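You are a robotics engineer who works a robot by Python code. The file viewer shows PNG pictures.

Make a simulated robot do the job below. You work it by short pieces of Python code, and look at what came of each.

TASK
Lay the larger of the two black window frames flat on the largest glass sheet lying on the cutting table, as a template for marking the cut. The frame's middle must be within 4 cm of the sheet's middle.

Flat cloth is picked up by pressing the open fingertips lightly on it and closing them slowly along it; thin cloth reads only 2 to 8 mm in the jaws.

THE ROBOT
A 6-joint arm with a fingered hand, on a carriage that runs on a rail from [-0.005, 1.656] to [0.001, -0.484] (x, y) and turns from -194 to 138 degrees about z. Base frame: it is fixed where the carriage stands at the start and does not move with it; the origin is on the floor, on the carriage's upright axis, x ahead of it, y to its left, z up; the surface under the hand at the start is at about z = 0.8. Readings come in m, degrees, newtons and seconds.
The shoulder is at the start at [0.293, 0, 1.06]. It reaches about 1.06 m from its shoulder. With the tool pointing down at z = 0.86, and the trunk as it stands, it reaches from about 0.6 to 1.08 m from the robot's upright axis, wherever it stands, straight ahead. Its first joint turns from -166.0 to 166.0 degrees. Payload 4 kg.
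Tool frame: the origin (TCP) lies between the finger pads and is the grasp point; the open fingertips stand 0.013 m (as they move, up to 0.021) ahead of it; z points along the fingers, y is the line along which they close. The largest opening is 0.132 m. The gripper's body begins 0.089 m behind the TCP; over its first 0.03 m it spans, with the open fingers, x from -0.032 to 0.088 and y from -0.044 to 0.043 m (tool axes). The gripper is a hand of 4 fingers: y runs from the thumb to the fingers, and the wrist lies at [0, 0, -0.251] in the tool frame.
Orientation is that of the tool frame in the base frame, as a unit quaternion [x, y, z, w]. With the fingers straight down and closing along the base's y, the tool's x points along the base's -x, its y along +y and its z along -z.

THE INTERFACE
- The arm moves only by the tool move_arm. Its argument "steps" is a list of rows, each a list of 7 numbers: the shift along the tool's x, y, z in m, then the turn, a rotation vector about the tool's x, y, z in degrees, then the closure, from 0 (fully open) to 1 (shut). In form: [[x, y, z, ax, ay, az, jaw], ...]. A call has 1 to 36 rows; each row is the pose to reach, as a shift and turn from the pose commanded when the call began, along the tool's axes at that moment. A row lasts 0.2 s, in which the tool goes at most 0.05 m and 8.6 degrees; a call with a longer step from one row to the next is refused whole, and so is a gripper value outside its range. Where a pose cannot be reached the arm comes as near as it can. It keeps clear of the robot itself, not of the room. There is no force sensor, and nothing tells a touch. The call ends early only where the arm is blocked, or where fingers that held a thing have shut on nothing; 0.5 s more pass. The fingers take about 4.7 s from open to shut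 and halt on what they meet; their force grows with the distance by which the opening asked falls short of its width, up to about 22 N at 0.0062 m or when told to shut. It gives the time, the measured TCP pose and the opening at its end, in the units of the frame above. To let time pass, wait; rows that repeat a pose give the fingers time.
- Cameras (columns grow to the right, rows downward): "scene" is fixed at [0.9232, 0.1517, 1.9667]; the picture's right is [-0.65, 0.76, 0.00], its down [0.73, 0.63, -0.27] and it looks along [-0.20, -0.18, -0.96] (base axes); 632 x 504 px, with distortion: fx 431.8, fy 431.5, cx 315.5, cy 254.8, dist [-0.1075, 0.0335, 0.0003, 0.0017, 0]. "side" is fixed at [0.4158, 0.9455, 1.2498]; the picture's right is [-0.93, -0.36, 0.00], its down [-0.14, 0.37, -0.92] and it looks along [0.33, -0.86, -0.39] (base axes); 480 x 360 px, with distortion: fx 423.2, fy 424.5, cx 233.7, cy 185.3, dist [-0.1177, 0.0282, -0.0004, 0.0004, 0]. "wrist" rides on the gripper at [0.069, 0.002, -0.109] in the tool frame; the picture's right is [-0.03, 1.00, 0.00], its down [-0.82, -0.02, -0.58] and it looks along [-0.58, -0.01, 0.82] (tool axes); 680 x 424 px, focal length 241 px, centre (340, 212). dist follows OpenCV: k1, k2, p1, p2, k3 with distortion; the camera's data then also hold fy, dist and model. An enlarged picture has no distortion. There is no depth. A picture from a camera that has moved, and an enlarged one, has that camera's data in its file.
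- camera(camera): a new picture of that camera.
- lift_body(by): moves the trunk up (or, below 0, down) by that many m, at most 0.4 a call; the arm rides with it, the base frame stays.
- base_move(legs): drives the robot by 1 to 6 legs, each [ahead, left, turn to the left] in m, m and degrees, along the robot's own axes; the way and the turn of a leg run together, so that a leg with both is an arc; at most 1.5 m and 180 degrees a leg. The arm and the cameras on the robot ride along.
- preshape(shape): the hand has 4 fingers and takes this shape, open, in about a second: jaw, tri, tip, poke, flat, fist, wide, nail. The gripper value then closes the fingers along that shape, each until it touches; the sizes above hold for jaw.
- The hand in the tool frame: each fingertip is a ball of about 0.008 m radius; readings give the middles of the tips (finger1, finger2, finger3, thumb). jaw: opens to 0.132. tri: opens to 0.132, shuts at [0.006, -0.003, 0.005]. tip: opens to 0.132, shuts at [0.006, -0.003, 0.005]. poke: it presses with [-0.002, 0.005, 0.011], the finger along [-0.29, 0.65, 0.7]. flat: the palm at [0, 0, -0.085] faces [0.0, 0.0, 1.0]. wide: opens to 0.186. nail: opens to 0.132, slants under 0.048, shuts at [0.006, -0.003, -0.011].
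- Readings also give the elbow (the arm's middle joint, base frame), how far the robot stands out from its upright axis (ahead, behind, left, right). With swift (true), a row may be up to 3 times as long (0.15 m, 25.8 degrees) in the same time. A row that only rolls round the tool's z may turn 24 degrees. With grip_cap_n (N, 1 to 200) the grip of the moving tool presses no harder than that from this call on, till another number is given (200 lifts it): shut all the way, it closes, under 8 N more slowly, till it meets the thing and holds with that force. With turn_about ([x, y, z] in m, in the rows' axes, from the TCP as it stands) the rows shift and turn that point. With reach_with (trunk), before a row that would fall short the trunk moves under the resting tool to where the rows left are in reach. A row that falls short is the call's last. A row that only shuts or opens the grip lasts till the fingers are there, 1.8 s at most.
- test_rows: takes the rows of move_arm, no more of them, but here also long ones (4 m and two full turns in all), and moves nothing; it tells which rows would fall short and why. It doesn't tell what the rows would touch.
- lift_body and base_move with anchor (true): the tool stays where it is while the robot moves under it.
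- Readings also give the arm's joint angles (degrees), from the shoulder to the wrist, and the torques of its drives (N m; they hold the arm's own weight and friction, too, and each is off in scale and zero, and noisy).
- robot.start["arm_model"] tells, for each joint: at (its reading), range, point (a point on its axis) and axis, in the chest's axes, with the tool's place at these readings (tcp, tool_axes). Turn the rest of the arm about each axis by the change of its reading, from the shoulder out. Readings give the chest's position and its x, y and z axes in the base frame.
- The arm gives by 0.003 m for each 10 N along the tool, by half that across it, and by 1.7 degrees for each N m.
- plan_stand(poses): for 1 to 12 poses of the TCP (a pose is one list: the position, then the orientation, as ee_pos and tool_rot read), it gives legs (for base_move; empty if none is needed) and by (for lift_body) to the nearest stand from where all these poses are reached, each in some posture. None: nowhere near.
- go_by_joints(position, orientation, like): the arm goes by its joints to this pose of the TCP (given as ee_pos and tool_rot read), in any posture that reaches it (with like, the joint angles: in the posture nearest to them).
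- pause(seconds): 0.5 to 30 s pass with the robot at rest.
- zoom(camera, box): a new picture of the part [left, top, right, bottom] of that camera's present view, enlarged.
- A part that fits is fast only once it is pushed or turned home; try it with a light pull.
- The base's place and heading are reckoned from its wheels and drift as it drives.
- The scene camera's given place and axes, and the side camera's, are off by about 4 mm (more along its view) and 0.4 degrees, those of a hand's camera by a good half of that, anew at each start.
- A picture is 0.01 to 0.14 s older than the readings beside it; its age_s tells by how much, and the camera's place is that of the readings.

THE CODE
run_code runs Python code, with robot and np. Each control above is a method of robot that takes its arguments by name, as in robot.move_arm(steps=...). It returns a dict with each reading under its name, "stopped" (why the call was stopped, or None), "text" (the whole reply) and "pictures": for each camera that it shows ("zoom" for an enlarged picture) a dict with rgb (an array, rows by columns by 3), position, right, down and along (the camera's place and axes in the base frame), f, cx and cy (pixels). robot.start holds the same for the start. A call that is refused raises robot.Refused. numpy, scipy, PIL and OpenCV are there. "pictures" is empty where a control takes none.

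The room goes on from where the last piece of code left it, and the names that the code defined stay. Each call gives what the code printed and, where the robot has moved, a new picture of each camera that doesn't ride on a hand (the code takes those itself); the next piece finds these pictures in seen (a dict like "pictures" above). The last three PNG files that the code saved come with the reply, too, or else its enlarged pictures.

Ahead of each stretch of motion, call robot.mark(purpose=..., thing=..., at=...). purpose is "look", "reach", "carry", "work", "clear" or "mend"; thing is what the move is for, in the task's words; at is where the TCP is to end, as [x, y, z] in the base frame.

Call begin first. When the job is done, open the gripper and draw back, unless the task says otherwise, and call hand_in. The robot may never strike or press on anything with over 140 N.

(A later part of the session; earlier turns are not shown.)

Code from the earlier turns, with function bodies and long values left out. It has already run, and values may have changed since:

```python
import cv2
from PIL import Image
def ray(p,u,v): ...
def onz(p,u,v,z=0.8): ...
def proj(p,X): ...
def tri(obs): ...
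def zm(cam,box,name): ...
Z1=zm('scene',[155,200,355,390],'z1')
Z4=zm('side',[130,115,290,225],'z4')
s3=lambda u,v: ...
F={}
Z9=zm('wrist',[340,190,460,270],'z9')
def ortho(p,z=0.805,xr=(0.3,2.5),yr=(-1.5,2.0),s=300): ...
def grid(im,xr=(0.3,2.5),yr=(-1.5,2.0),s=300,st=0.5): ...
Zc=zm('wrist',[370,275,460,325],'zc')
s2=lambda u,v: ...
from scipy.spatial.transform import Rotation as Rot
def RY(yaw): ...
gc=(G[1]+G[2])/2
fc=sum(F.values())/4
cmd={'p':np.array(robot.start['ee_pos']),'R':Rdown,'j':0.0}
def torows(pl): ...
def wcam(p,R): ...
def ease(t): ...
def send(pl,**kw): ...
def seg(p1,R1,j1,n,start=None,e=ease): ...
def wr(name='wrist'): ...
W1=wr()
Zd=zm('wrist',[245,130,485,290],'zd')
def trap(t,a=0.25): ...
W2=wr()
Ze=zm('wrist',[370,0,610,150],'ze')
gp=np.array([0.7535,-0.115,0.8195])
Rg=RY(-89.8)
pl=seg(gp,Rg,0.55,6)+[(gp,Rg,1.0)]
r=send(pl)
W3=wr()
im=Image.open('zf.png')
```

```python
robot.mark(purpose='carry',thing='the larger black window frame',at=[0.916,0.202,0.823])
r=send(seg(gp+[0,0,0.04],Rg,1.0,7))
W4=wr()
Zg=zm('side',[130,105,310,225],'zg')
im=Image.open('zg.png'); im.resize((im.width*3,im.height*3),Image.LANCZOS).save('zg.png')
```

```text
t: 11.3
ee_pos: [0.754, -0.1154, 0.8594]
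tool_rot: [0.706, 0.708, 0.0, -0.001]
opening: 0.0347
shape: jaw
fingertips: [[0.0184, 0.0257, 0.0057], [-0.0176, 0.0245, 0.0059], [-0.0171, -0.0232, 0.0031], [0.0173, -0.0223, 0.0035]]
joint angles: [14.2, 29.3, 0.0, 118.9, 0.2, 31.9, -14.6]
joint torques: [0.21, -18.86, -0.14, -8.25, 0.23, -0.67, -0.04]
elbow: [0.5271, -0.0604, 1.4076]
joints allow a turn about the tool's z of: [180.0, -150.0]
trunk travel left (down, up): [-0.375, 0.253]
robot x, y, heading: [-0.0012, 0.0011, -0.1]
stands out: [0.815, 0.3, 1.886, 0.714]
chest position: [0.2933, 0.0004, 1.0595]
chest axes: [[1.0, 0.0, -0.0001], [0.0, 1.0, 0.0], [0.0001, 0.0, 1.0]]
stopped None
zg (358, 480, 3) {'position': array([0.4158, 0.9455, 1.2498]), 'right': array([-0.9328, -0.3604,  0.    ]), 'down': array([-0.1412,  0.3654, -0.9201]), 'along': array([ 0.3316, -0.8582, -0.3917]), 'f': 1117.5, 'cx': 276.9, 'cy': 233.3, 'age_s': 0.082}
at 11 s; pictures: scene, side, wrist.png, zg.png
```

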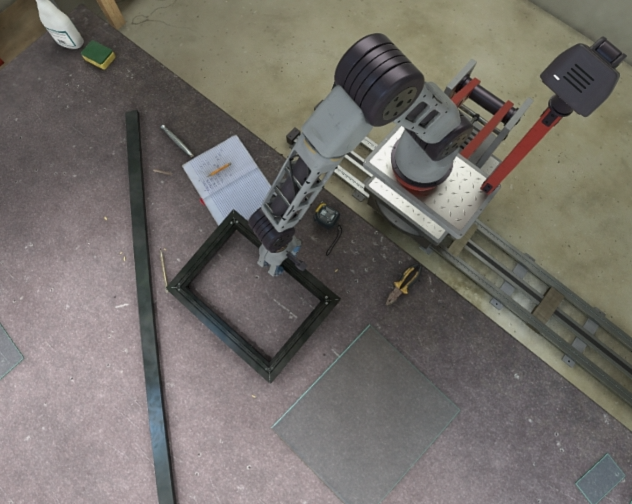

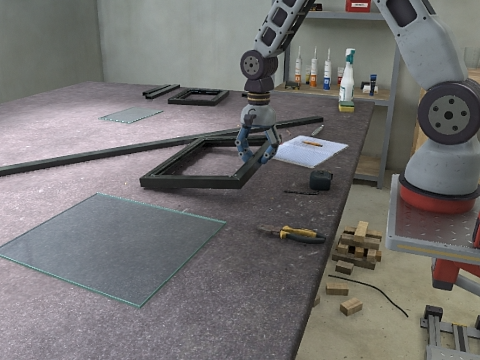

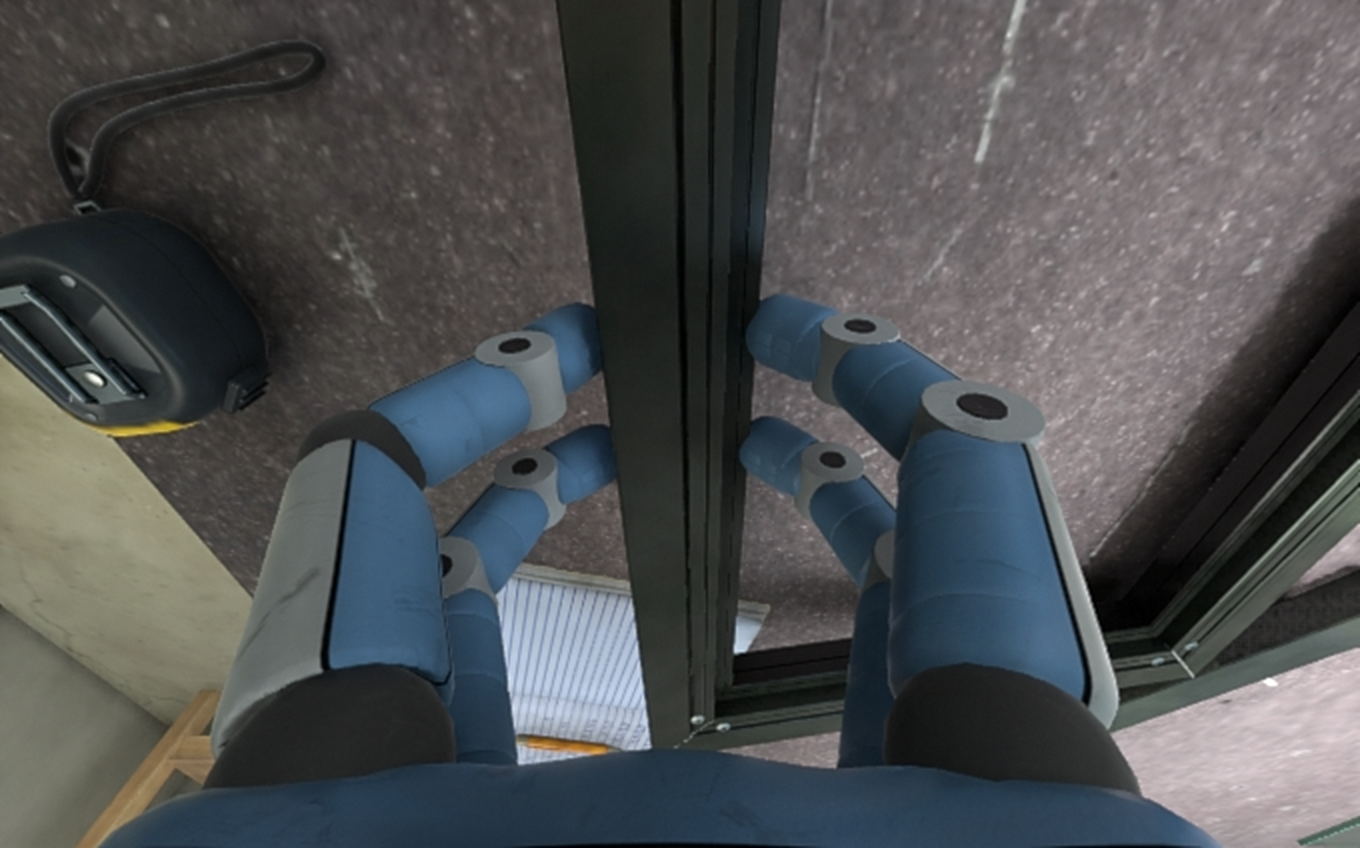

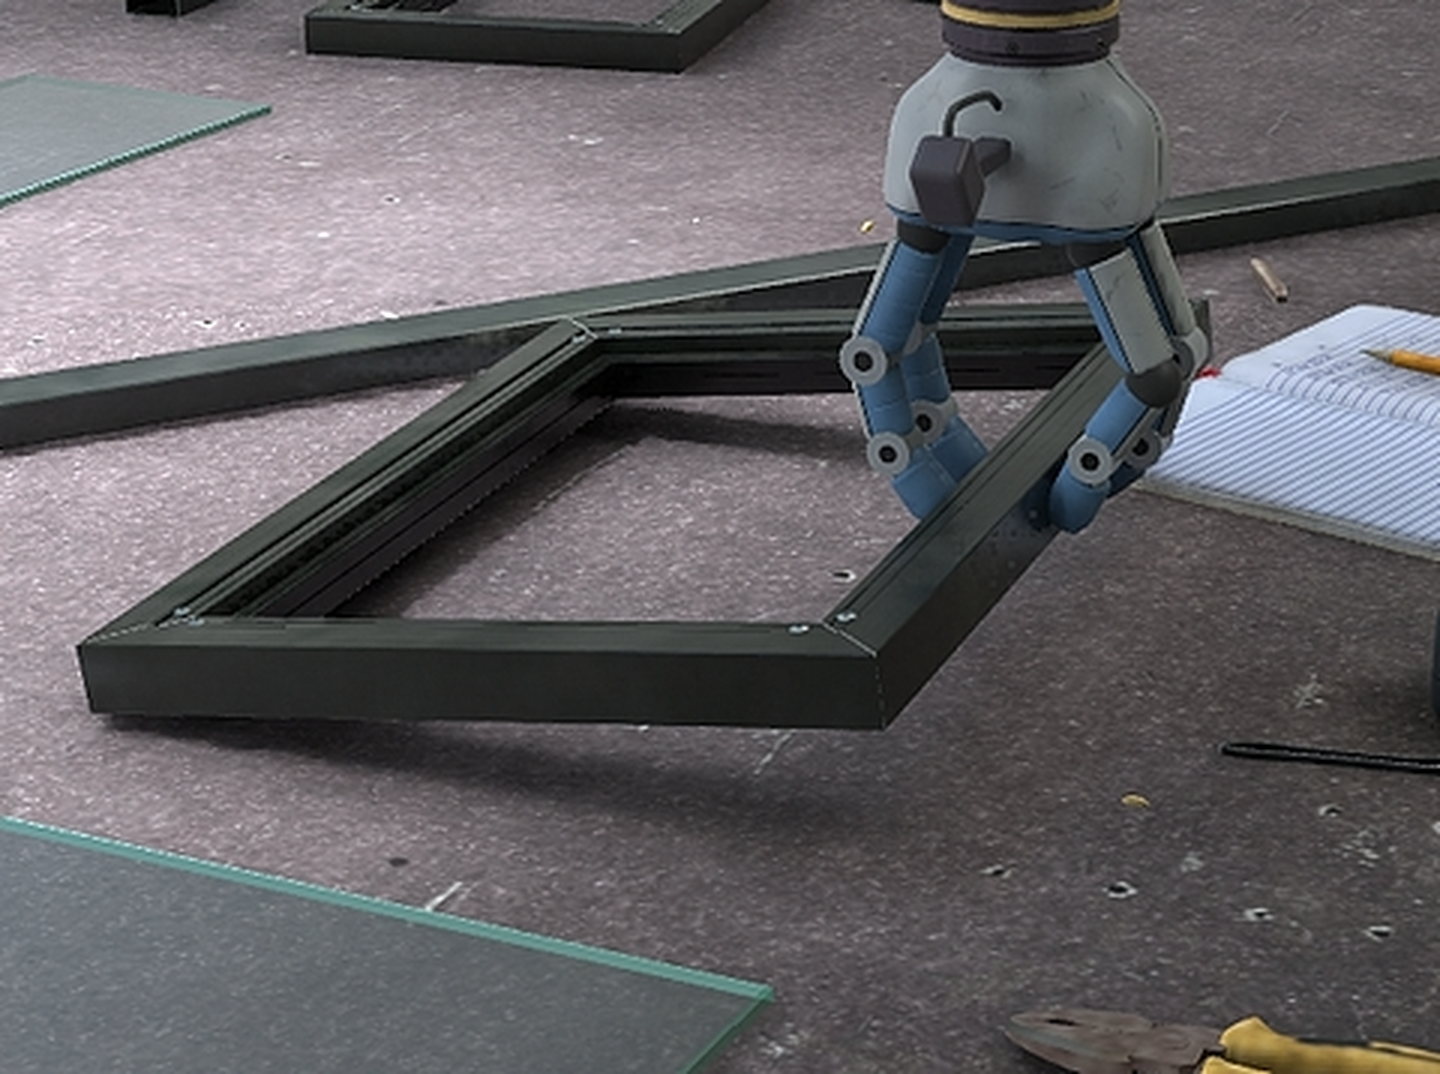

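```python
import time
Zh=zm('scene',[155,200,355,390],'zh')
rr=robot.camera(camera='wrist');W5=rr['pictures']['wrist'];print(rr['text'])
Zg2=zm('side',[130,105,310,225],'zg')
im=Image.open('zg.png'); im.resize((im.width*3,im.height*3),Image.LANCZOS).save('zg.png')
im=Image.open('zh.png'); im.resize((im.width*2,im.height*2),Image.LANCZOS).save('zh.png')
Image.fromarray(np.hstack([w['rgb'][290:390,560:660] for w in (W3,W4,W5)])).resize((1200,400),Image.LANCZOS).save('cmp.png')
```

```text
zh (504, 632, 3) {'position': array([0.9232, 0.1517, 1.9667]), 'right': array([-0.6535,  0.7569,  0.    ]), 'down': array([ 0.7287,  0.6291, -0.2705]), 'along': array([-0.2048, -0.1768, -0.9627]), 'f': 1118.2, 'cx': 477.9, 'cy': 144.6, 'age_s': 0.112}
taken
zg (358, 480, 3) {'position': array([0.4158, 0.9455, 1.2498]), 'right': array([-0.9328, -0.3604,  0.    ]), 'down': array([-0.1412,  0.3654, -0.9201]), 'along': array([ 0.3316, -0.8582, -0.3917]), 'f': 1117.5, 'cx': 276.9, 'cy': 233.3, 'age_s': 0.082}
at 11 s; pictures: zg.png, zh.png, cmp.png
```

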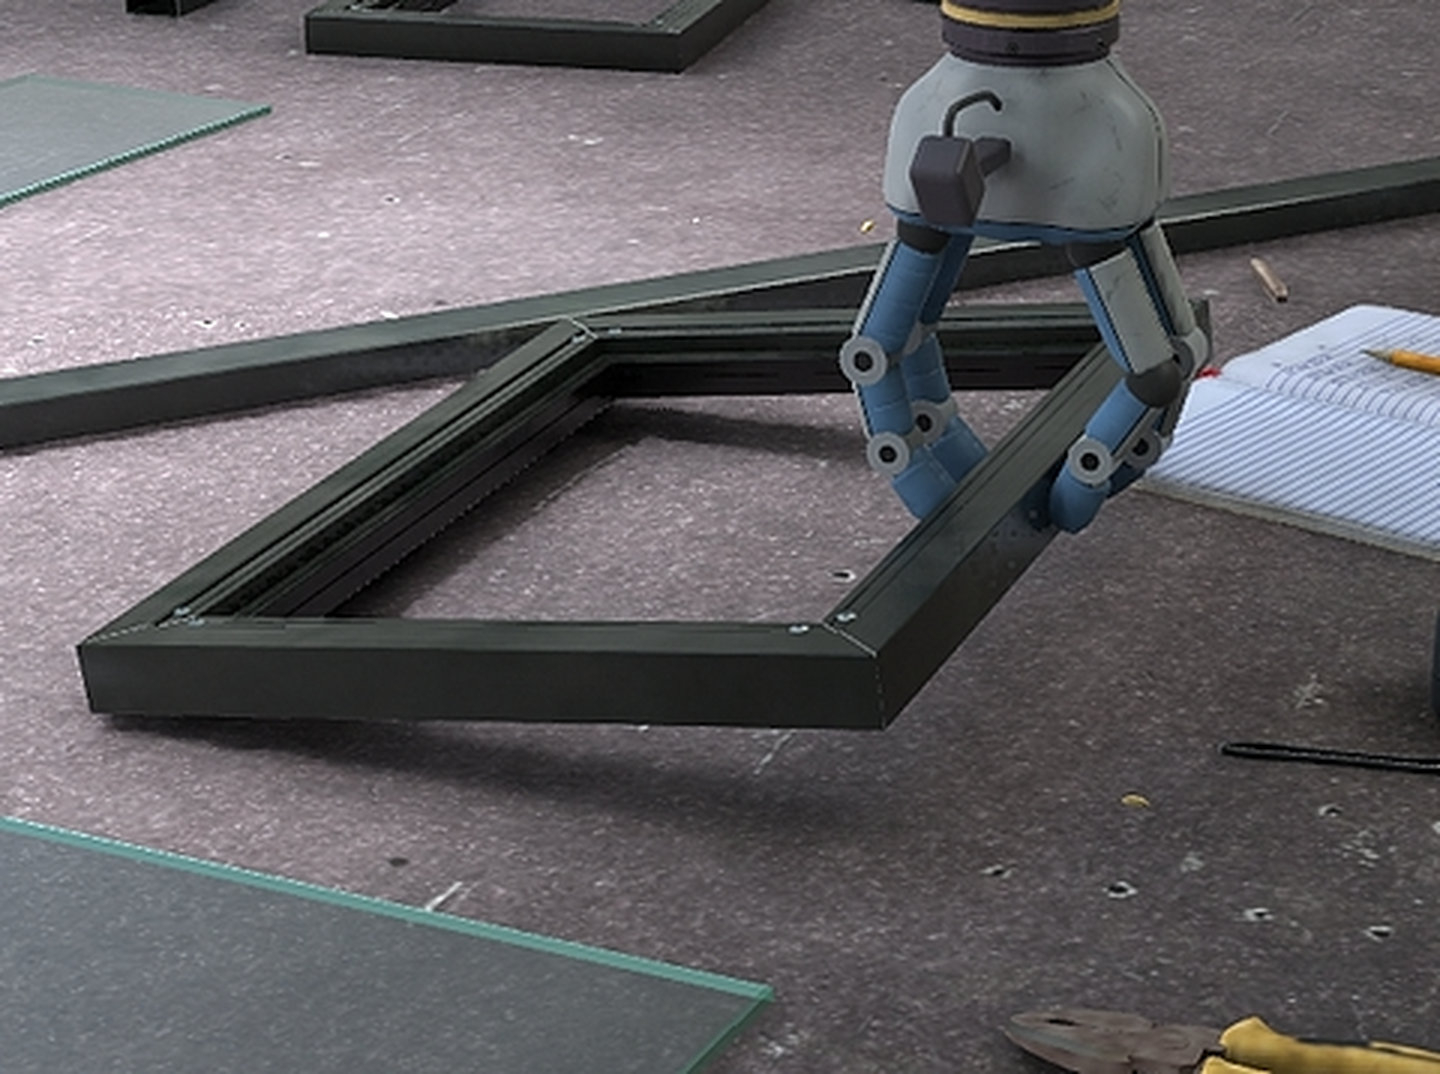

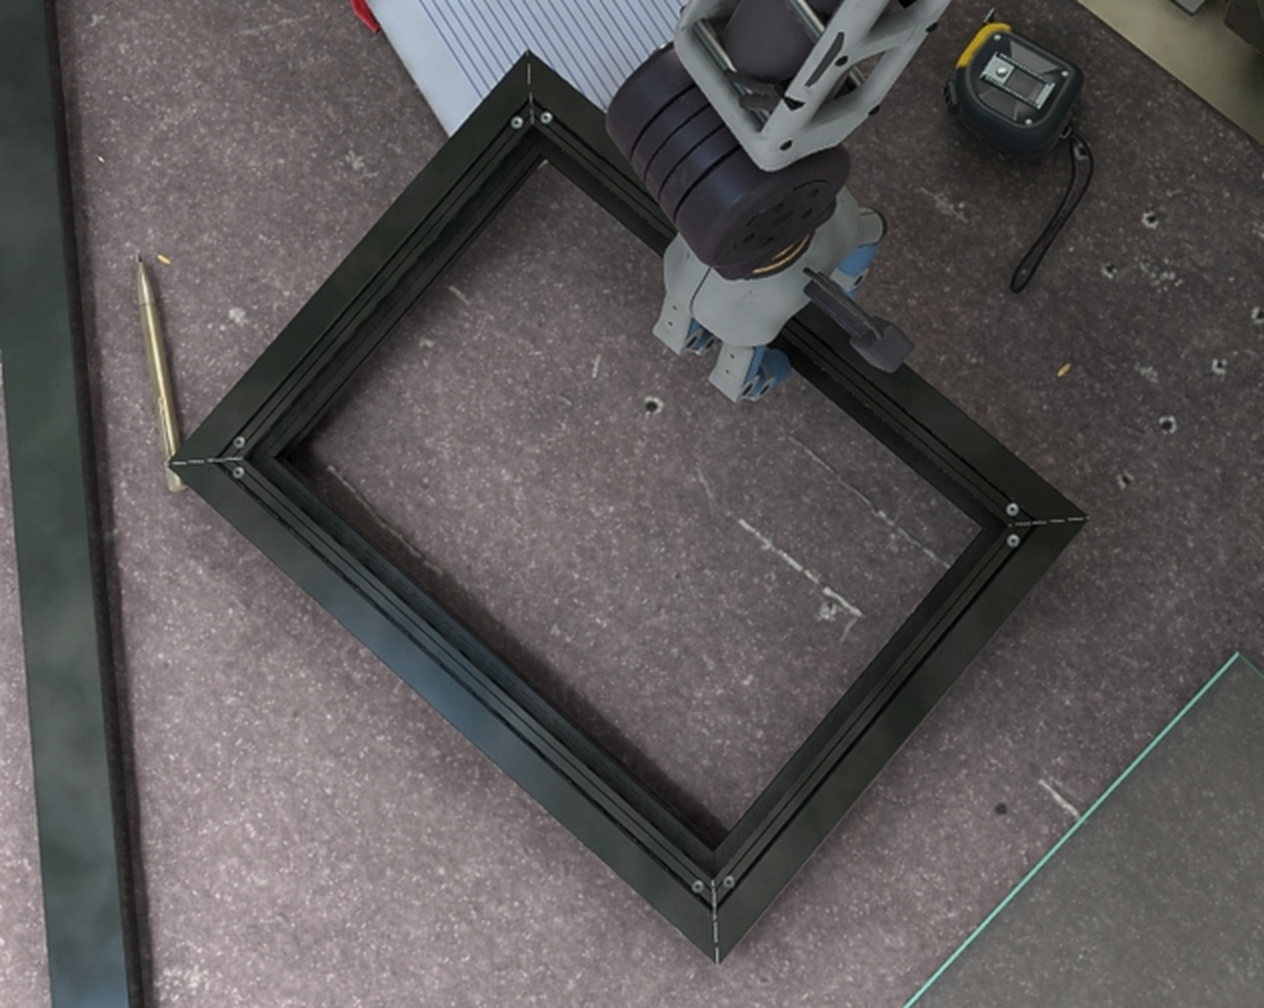

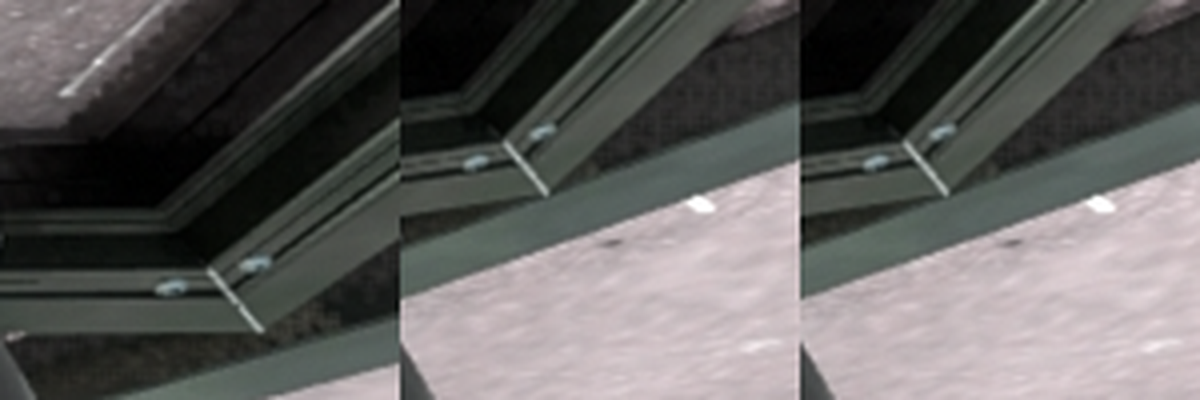

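```python
pairs={'A':((1088,517),(877,655)),'B':((717,964),(77,646)),'C':((168,464),(568,318)),'D':((528,48),(1209,299))}
F1={k:tri([(Zh,*s2(*a)),(Zg2,*s3(*b))])[0] for k,(a,b) in pairs.items()}
print(F1)
c1=sum(F1.values())/4
ax=(F1['B']+F1['C']-F1['A']-F1['D'])/2;yaw0=np.degrees(np.arctan2(ax[1],ax[0]));print(c1,yaw0,np.degrees(np.arcsin(ax[2]/np.linalg.norm(ax))))
dyaw=86.3-yaw0
off=np.array([*(fc[:2]-gp[:2]),0])   # frame middle from TCP when it lies flat
c0=cmd['p']+off;cT=np.array([*gc,c0[2]])
N=26;pl=[]
for i in range(1,N+1):
    s=ease(np.clip((i-1.5)/(N-1.5),0,1))
    Rz=Rot.from_euler('z',dyaw*s,degrees=True)
    p=c0+(cT-c0)*s-Rz.apply(off)
    p[2]=cmd['p'][2]+0.026*ease(min(1,i/5))-0.008*ease(np.clip((i-20)/6,0,1))
    pl.append((p,Rz*Rg,1.0))
print(pl[-1][0],dyaw)
t=robot.test_rows(steps=torows(pl))['text'];print(t)
assert 'every row is in reach' in t
r=send(pl)
W6=wr()
Zi=zm('scene',[260,310,475,504],'zi')
Zj=zm('side',[0,140,240,320],'zj')
im=Image.open('zj.png'); im.resize((im.width*3,im.height*3),Image.LANCZOS).save('zj.png')
im=Image.open('zi.png'); im.resize((im.width*2,im.height*2),Image.LANCZOS).save('zi.png')
```

```text
{'A': array([0.7364, 0.0764, 0.8705]), 'B': array([1.0164, 0.0785, 0.8331]), 'C': array([ 1.0175, -0.3001,  0.8402]), 'D': array([ 0.7384, -0.3032,  0.877 ])}
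[ 0.8772 -0.1121  0.8552] 0.542024356800588 -7.556349786765731
[0.9188 0.2025 0.8775] 85.75797564319942
every row is in reach
fingertips at the last pose, as now bent (base frame): [[0.902, 0.228, 0.872], [0.938, 0.226, 0.872], [0.935, 0.178, 0.874], [0.899, 0.18, 0.874]]
t: 16.8
ee_pos: [0.9186, 0.2008, 0.8765]
tool_rot: [0.037, 0.999, 0.0, 0.002]
opening: 0.0346
shape: jaw
fingertips: [[0.0179, 0.024, 0.0054], [-0.0176, 0.0239, 0.0048], [-0.0179, -0.0249, 0.0049], [0.0179, -0.024, 0.0036]]
joint angles: [-17.9, 46.2, 0.0, 81.1, -0.1, 52.5, -67.8]
joint torques: [0.38, -25.82, -0.12, -10.47, 0.67, -0.35, -0.05]
elbow: [0.6095, 0.1049, 1.3285]
joints allow a turn about the tool's z of: [240.0, -100.0]
trunk travel left (down, up): [-0.375, 0.253]
robot x, y, heading: [-0.0012, 0.0011, -0.1]
stands out: [0.976, 0.3, 1.886, 0.714]
chest position: [0.2934, 0.0005, 1.0594]
chest axes: [[1.0, 0.0, -0.0003], [0.0, 1.0, -0.0001], [0.0003, 0.0001, 1.0]]
stopped None
zi (504, 632, 3) {'position': array([0.9232, 0.1517, 1.9667]), 'right': array([-0.6535,  0.7569,  0.    ]), 'down': array([ 0.7287,  0.6291, -0.2705]), 'along': array([-0.2048, -0.1768, -0.9627]), 'f': 1059.2, 'cx': 182.5, 'cy': -135.8, 'age_s': 0.086}
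zj (358, 480, 3) {'position': array([0.4158, 0.9455, 1.2498]), 'right': array([-0.9328, -0.3604,  0.    ]), 'down': array([-0.1412,  0.3654, -0.9201]), 'along': array([ 0.3316, -0.8582, -0.3917]), 'f': 806.5, 'cx': 467.7, 'cy': 89.3, 'age_s': 0.056}
at 17 s; pictures: scene, side, wrist.png, zj.png, zi.png
```

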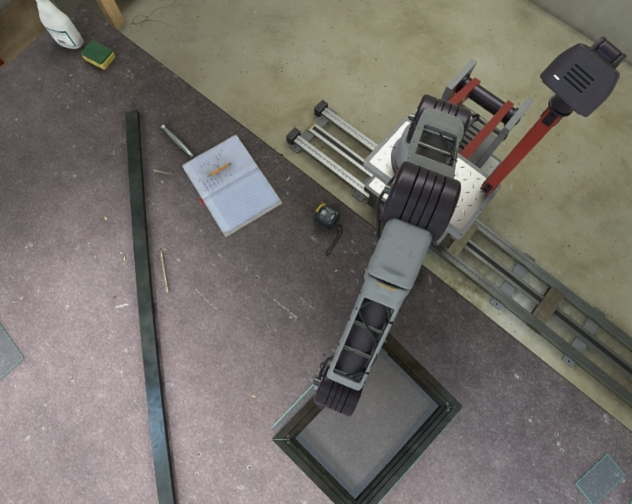

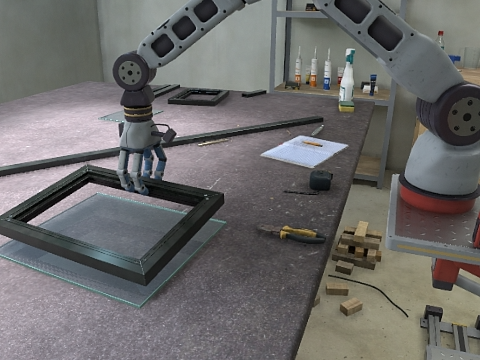

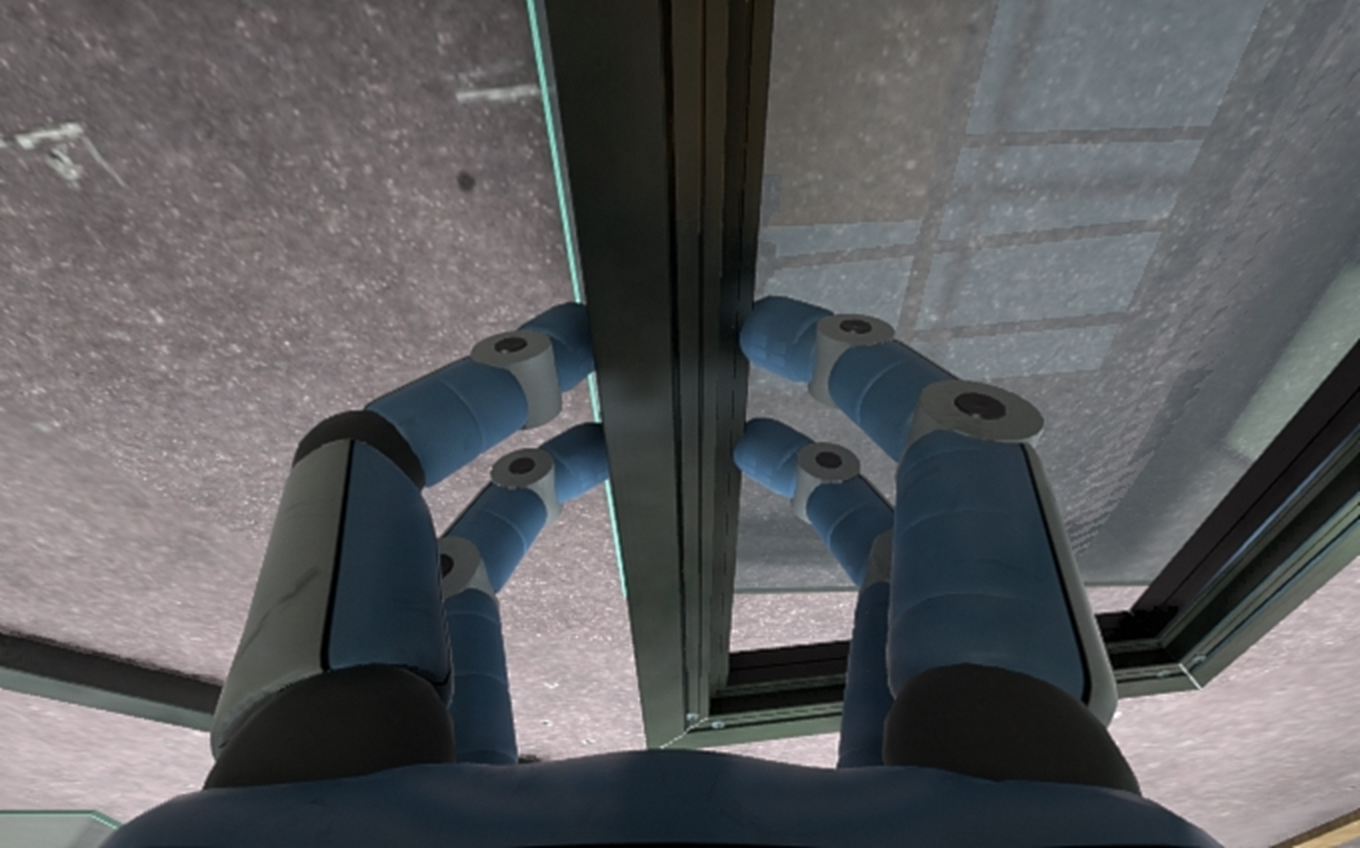

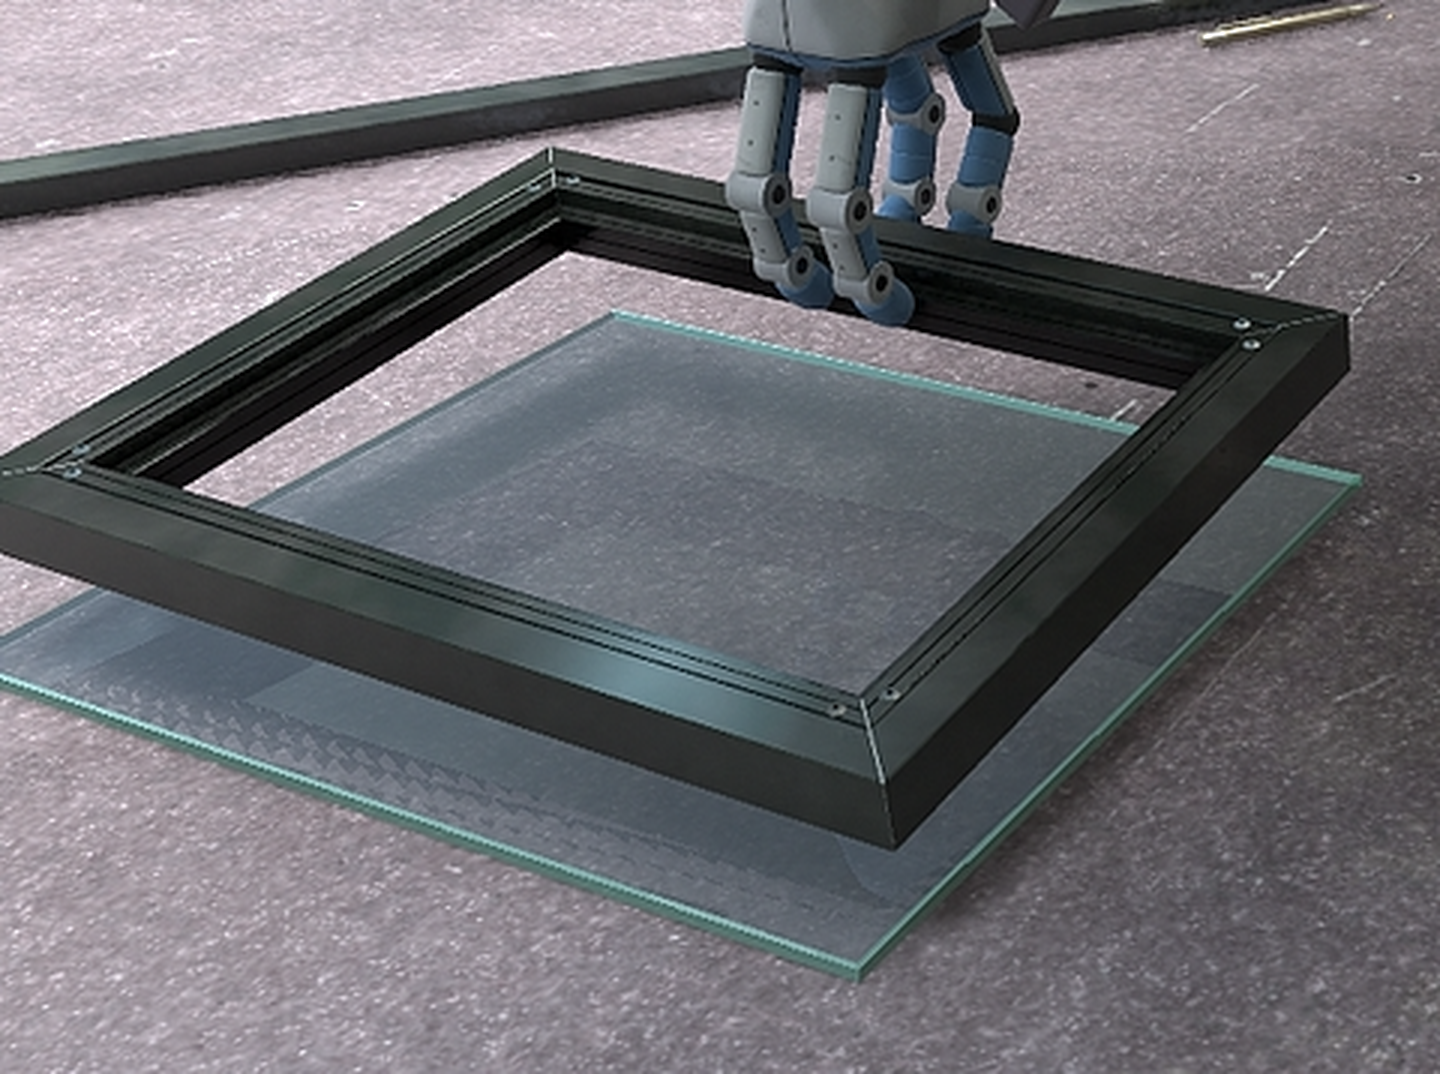

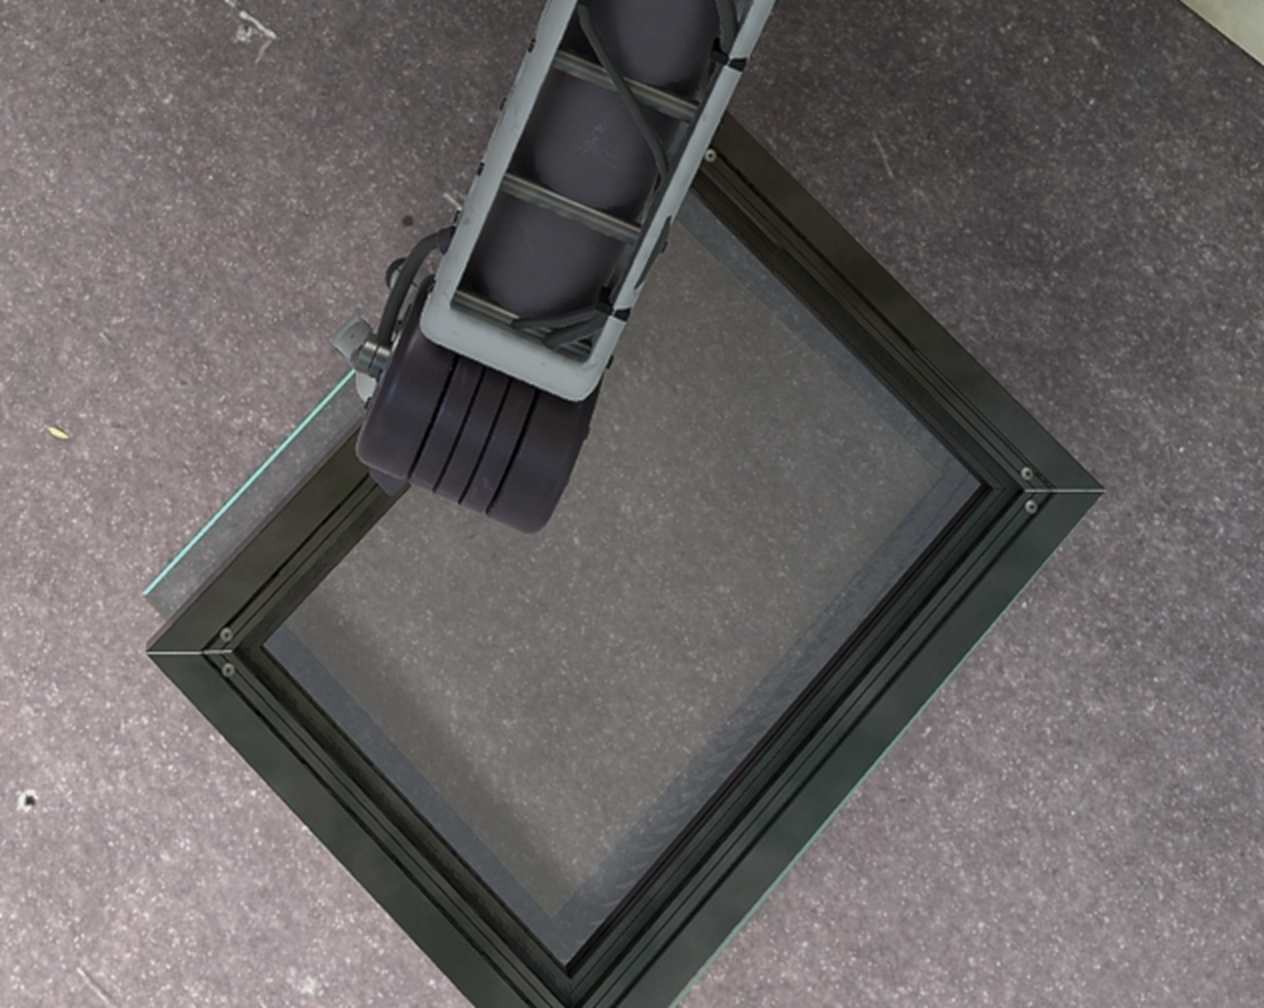

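```python
B2,e1=tri([(Zi,*s2(1104,490)),(Zj,*s3(885,782))]);D2,e2=tri([(Zi,*s2(146,653)),(Zj,*s3(550,147))])
c2=(B2+D2)/2;print(B2,D2,c2,e1,e2,'sheet',gc)
corr=gc-(c2[:2]-[0,0.0015]);print(corr)
assert np.linalg.norm(corr)<0.015
pp=np.array([*(cmd['p'][:2]+corr),0.8235])
robot.mark(purpose='carry',thing='the larger black window frame',at=pp.tolist())
r=send(seg(pp,cmd['R'],1.0,11,e=trap))
W7=wr()
Zk=zm('side',[0,140,240,320],'zk')
im=Image.open('zk.png'); im.resize((im.width*3,im.height*3),Image.LANCZOS).save('zk.png')
```

```text
[0.7464 0.4791 0.8615] [1.1038 0.1716 0.8934] [0.9251 0.3254 0.8774] [np.float64(0.0016670213549780076), np.float64(0.0016670213549781088)] [np.float64(0.0013570757881832868), np.float64(0.001357075788183408)] sheet [0.9241 0.3244]
[-0.001   0.0005]
t: 19.4
ee_pos: [0.9182, 0.2018, 0.8236]
tool_rot: [0.032, 0.999, 0.005, 0.001]
opening: 0.0346
shape: jaw
fingertips: [[0.0177, 0.0216, 0.0042], [-0.018, 0.0222, 0.0042], [-0.018, -0.0268, 0.0056], [0.0177, -0.027, 0.005]]
joint angles: [-17.8, 50.2, 0.0, 82.3, 0.6, 47.2, -68.8]
joint torques: [0.56, -25.27, -0.09, -8.98, 0.41, -0.21, -0.11]
elbow: [0.6259, 0.1068, 1.3001]
joints allow a turn about the tool's z of: [240.0, -100.0]
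trunk travel left (down, up): [-0.375, 0.253]
robot x, y, heading: [-0.0012, 0.0011, -0.1]
stands out: [0.976, 0.3, 1.886, 0.714]
chest position: [0.2933, 0.0004, 1.0595]
chest axes: [[1.0, 0.0, -0.0001], [0.0, 1.0, 0.0], [0.0001, 0.0, 1.0]]
stopped None
zk (358, 480, 3) {'position': array([0.4158, 0.9455, 1.2498]), 'right': array([-0.9328, -0.3604,  0.    ]), 'down': array([-0.1412,  0.3654, -0.9201]), 'along': array([ 0.3316, -0.8582, -0.3917]), 'f': 806.5, 'cx': 467.7, 'cy': 89.3, 'age_s': 0.084}
at 19 s; pictures: scene, side, wrist.png, zk.png
```

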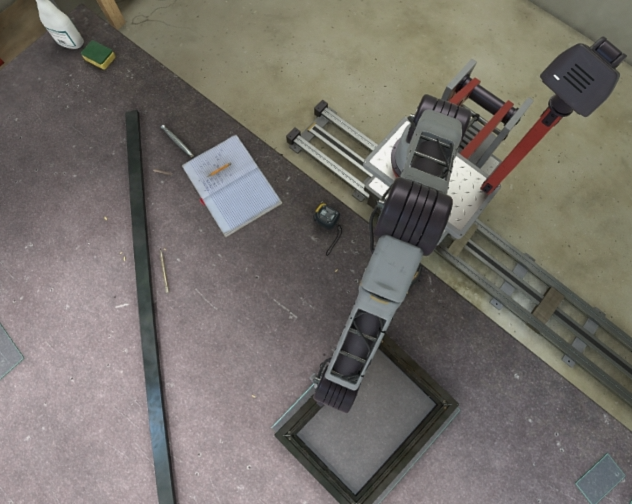

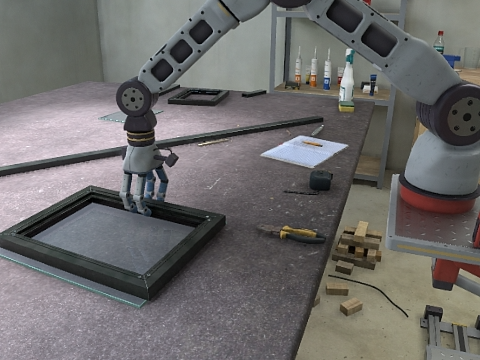

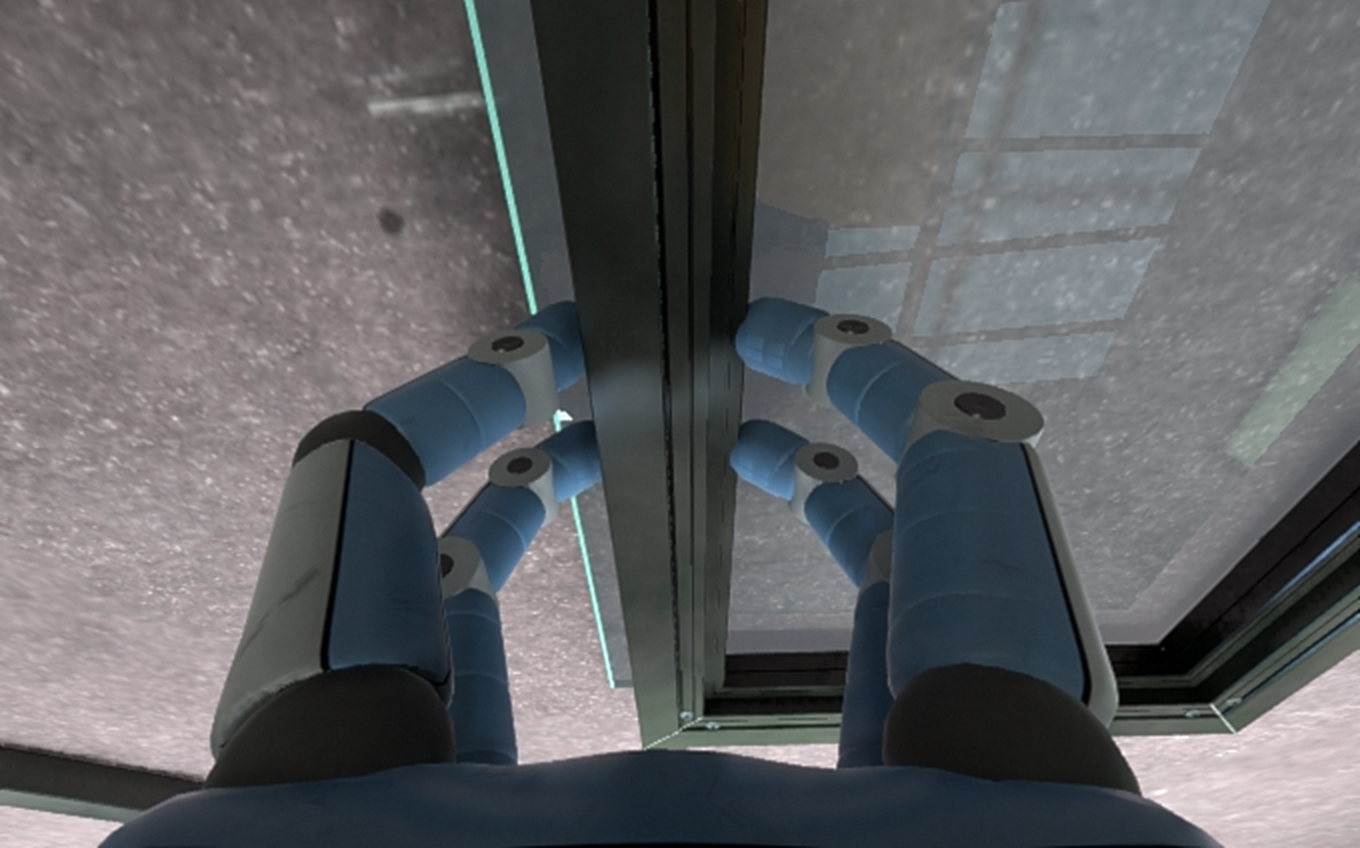

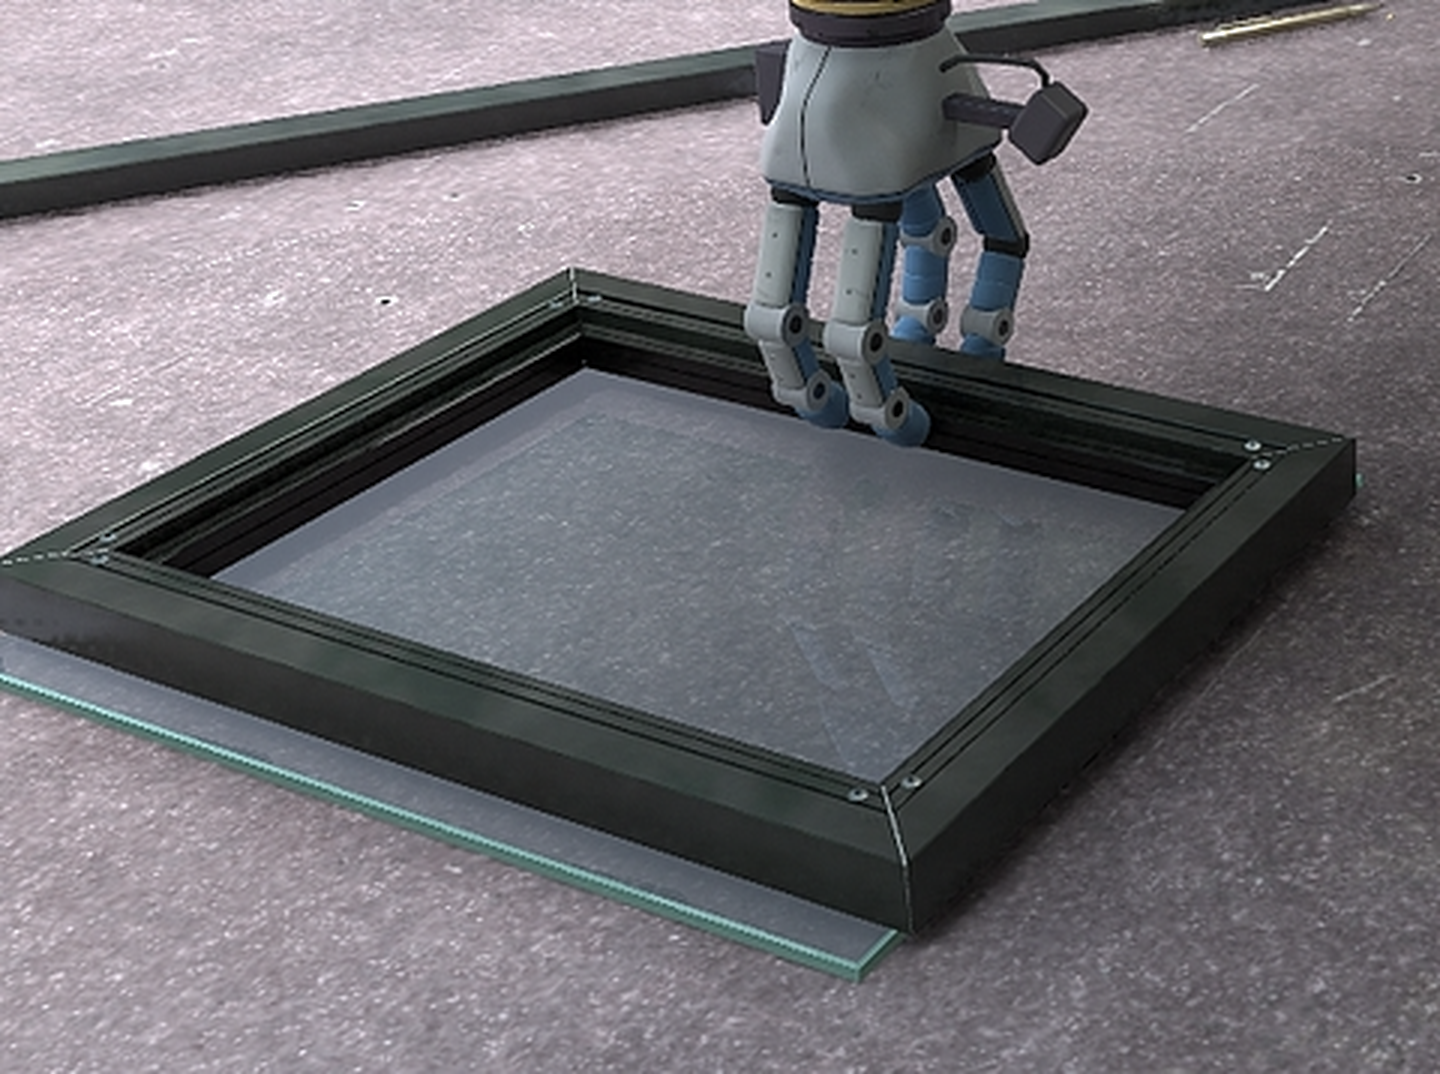

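```python
pe=pp+[-0.12,-0.08,0.19]
robot.mark(purpose='clear',thing='the larger black window frame',at=pe.tolist())
R=cmd['R'];pl=[(pp,R,0.55)]
n=12
for i in range(1,n+1):
    t=i/n;p=pp.copy();p[2]+=0.19*ease(t);p[:2]+=(pe-pp)[:2]*ease(np.clip((t-0.33)/0.67,0,1))
    pl.append((p,R,0.55*(1-t)))
r=send(pl)
Zl=zm('scene',[260,310,475,504],'zl')
Zm=zm('side',[0,140,240,320],'zm')
im=Image.open('zm.png'); im.resize((im.width*3,im.height*3),Image.LANCZOS).save('zm.png')
im=Image.open('zl.png'); im.resize((im.width*2,im.height*2),Image.LANCZOS).save('zl.png')
W8=wr()
```

```text
t: 23.5
ee_pos: [0.7977, 0.1227, 1.0153]
tool_rot: [0.033, 0.999, -0.002, 0.0]
opening: 0.112
shape: jaw
fingertips: [[0.0179, 0.0668, 0.0064], [-0.018, 0.067, 0.0056], [-0.0179, -0.067, 0.0051], [0.0195, -0.0668, 0.0046]]
joint angles: [-13.7, 20.4, 0.0, 103.7, -0.2, 55.9, -72.3]
joint torques: [-0.04, -14.68, -0.08, -8.59, -0.06, 0.01, -0.04]
elbow: [0.4732, 0.0427, 1.4426]
joints allow a turn about the tool's z of: [240.0, -100.0]
trunk travel left (down, up): [-0.375, 0.253]
robot x, y, heading: [-0.0012, 0.0011, -0.1]
stands out: [0.853, 0.3, 1.886, 0.714]
chest position: [0.2932, 0.0004, 1.0595]
chest axes: [[1.0, 0.0, 0.0], [0.0, 1.0, 0.0], [0.0, 0.0, 1.0]]
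stopped None
zl (504, 632, 3) {'position': array([0.9232, 0.1517, 1.9667]), 'right': array([-0.6535,  0.7569,  0.    ]), 'down': array([ 0.7287,  0.6291, -0.2705]), 'along': array([-0.2048, -0.1768, -0.9627]), 'f': 1059.2, 'cx': 182.5, 'cy': -135.8, 'age_s': 0.1}
zm (358, 480, 3) {'position': array([0.4158, 0.9455, 1.2498]), 'right': array([-0.9328, -0.3604,  0.    ]), 'down': array([-0.1412,  0.3654, -0.9201]), 'along': array([ 0.3316, -0.8582, -0.3917]), 'f': 806.5, 'cx': 467.7, 'cy': 89.3, 'age_s': 0.069}
at 24 s; pictures: scene, side, zm.png, zl.png, wrist.png
```

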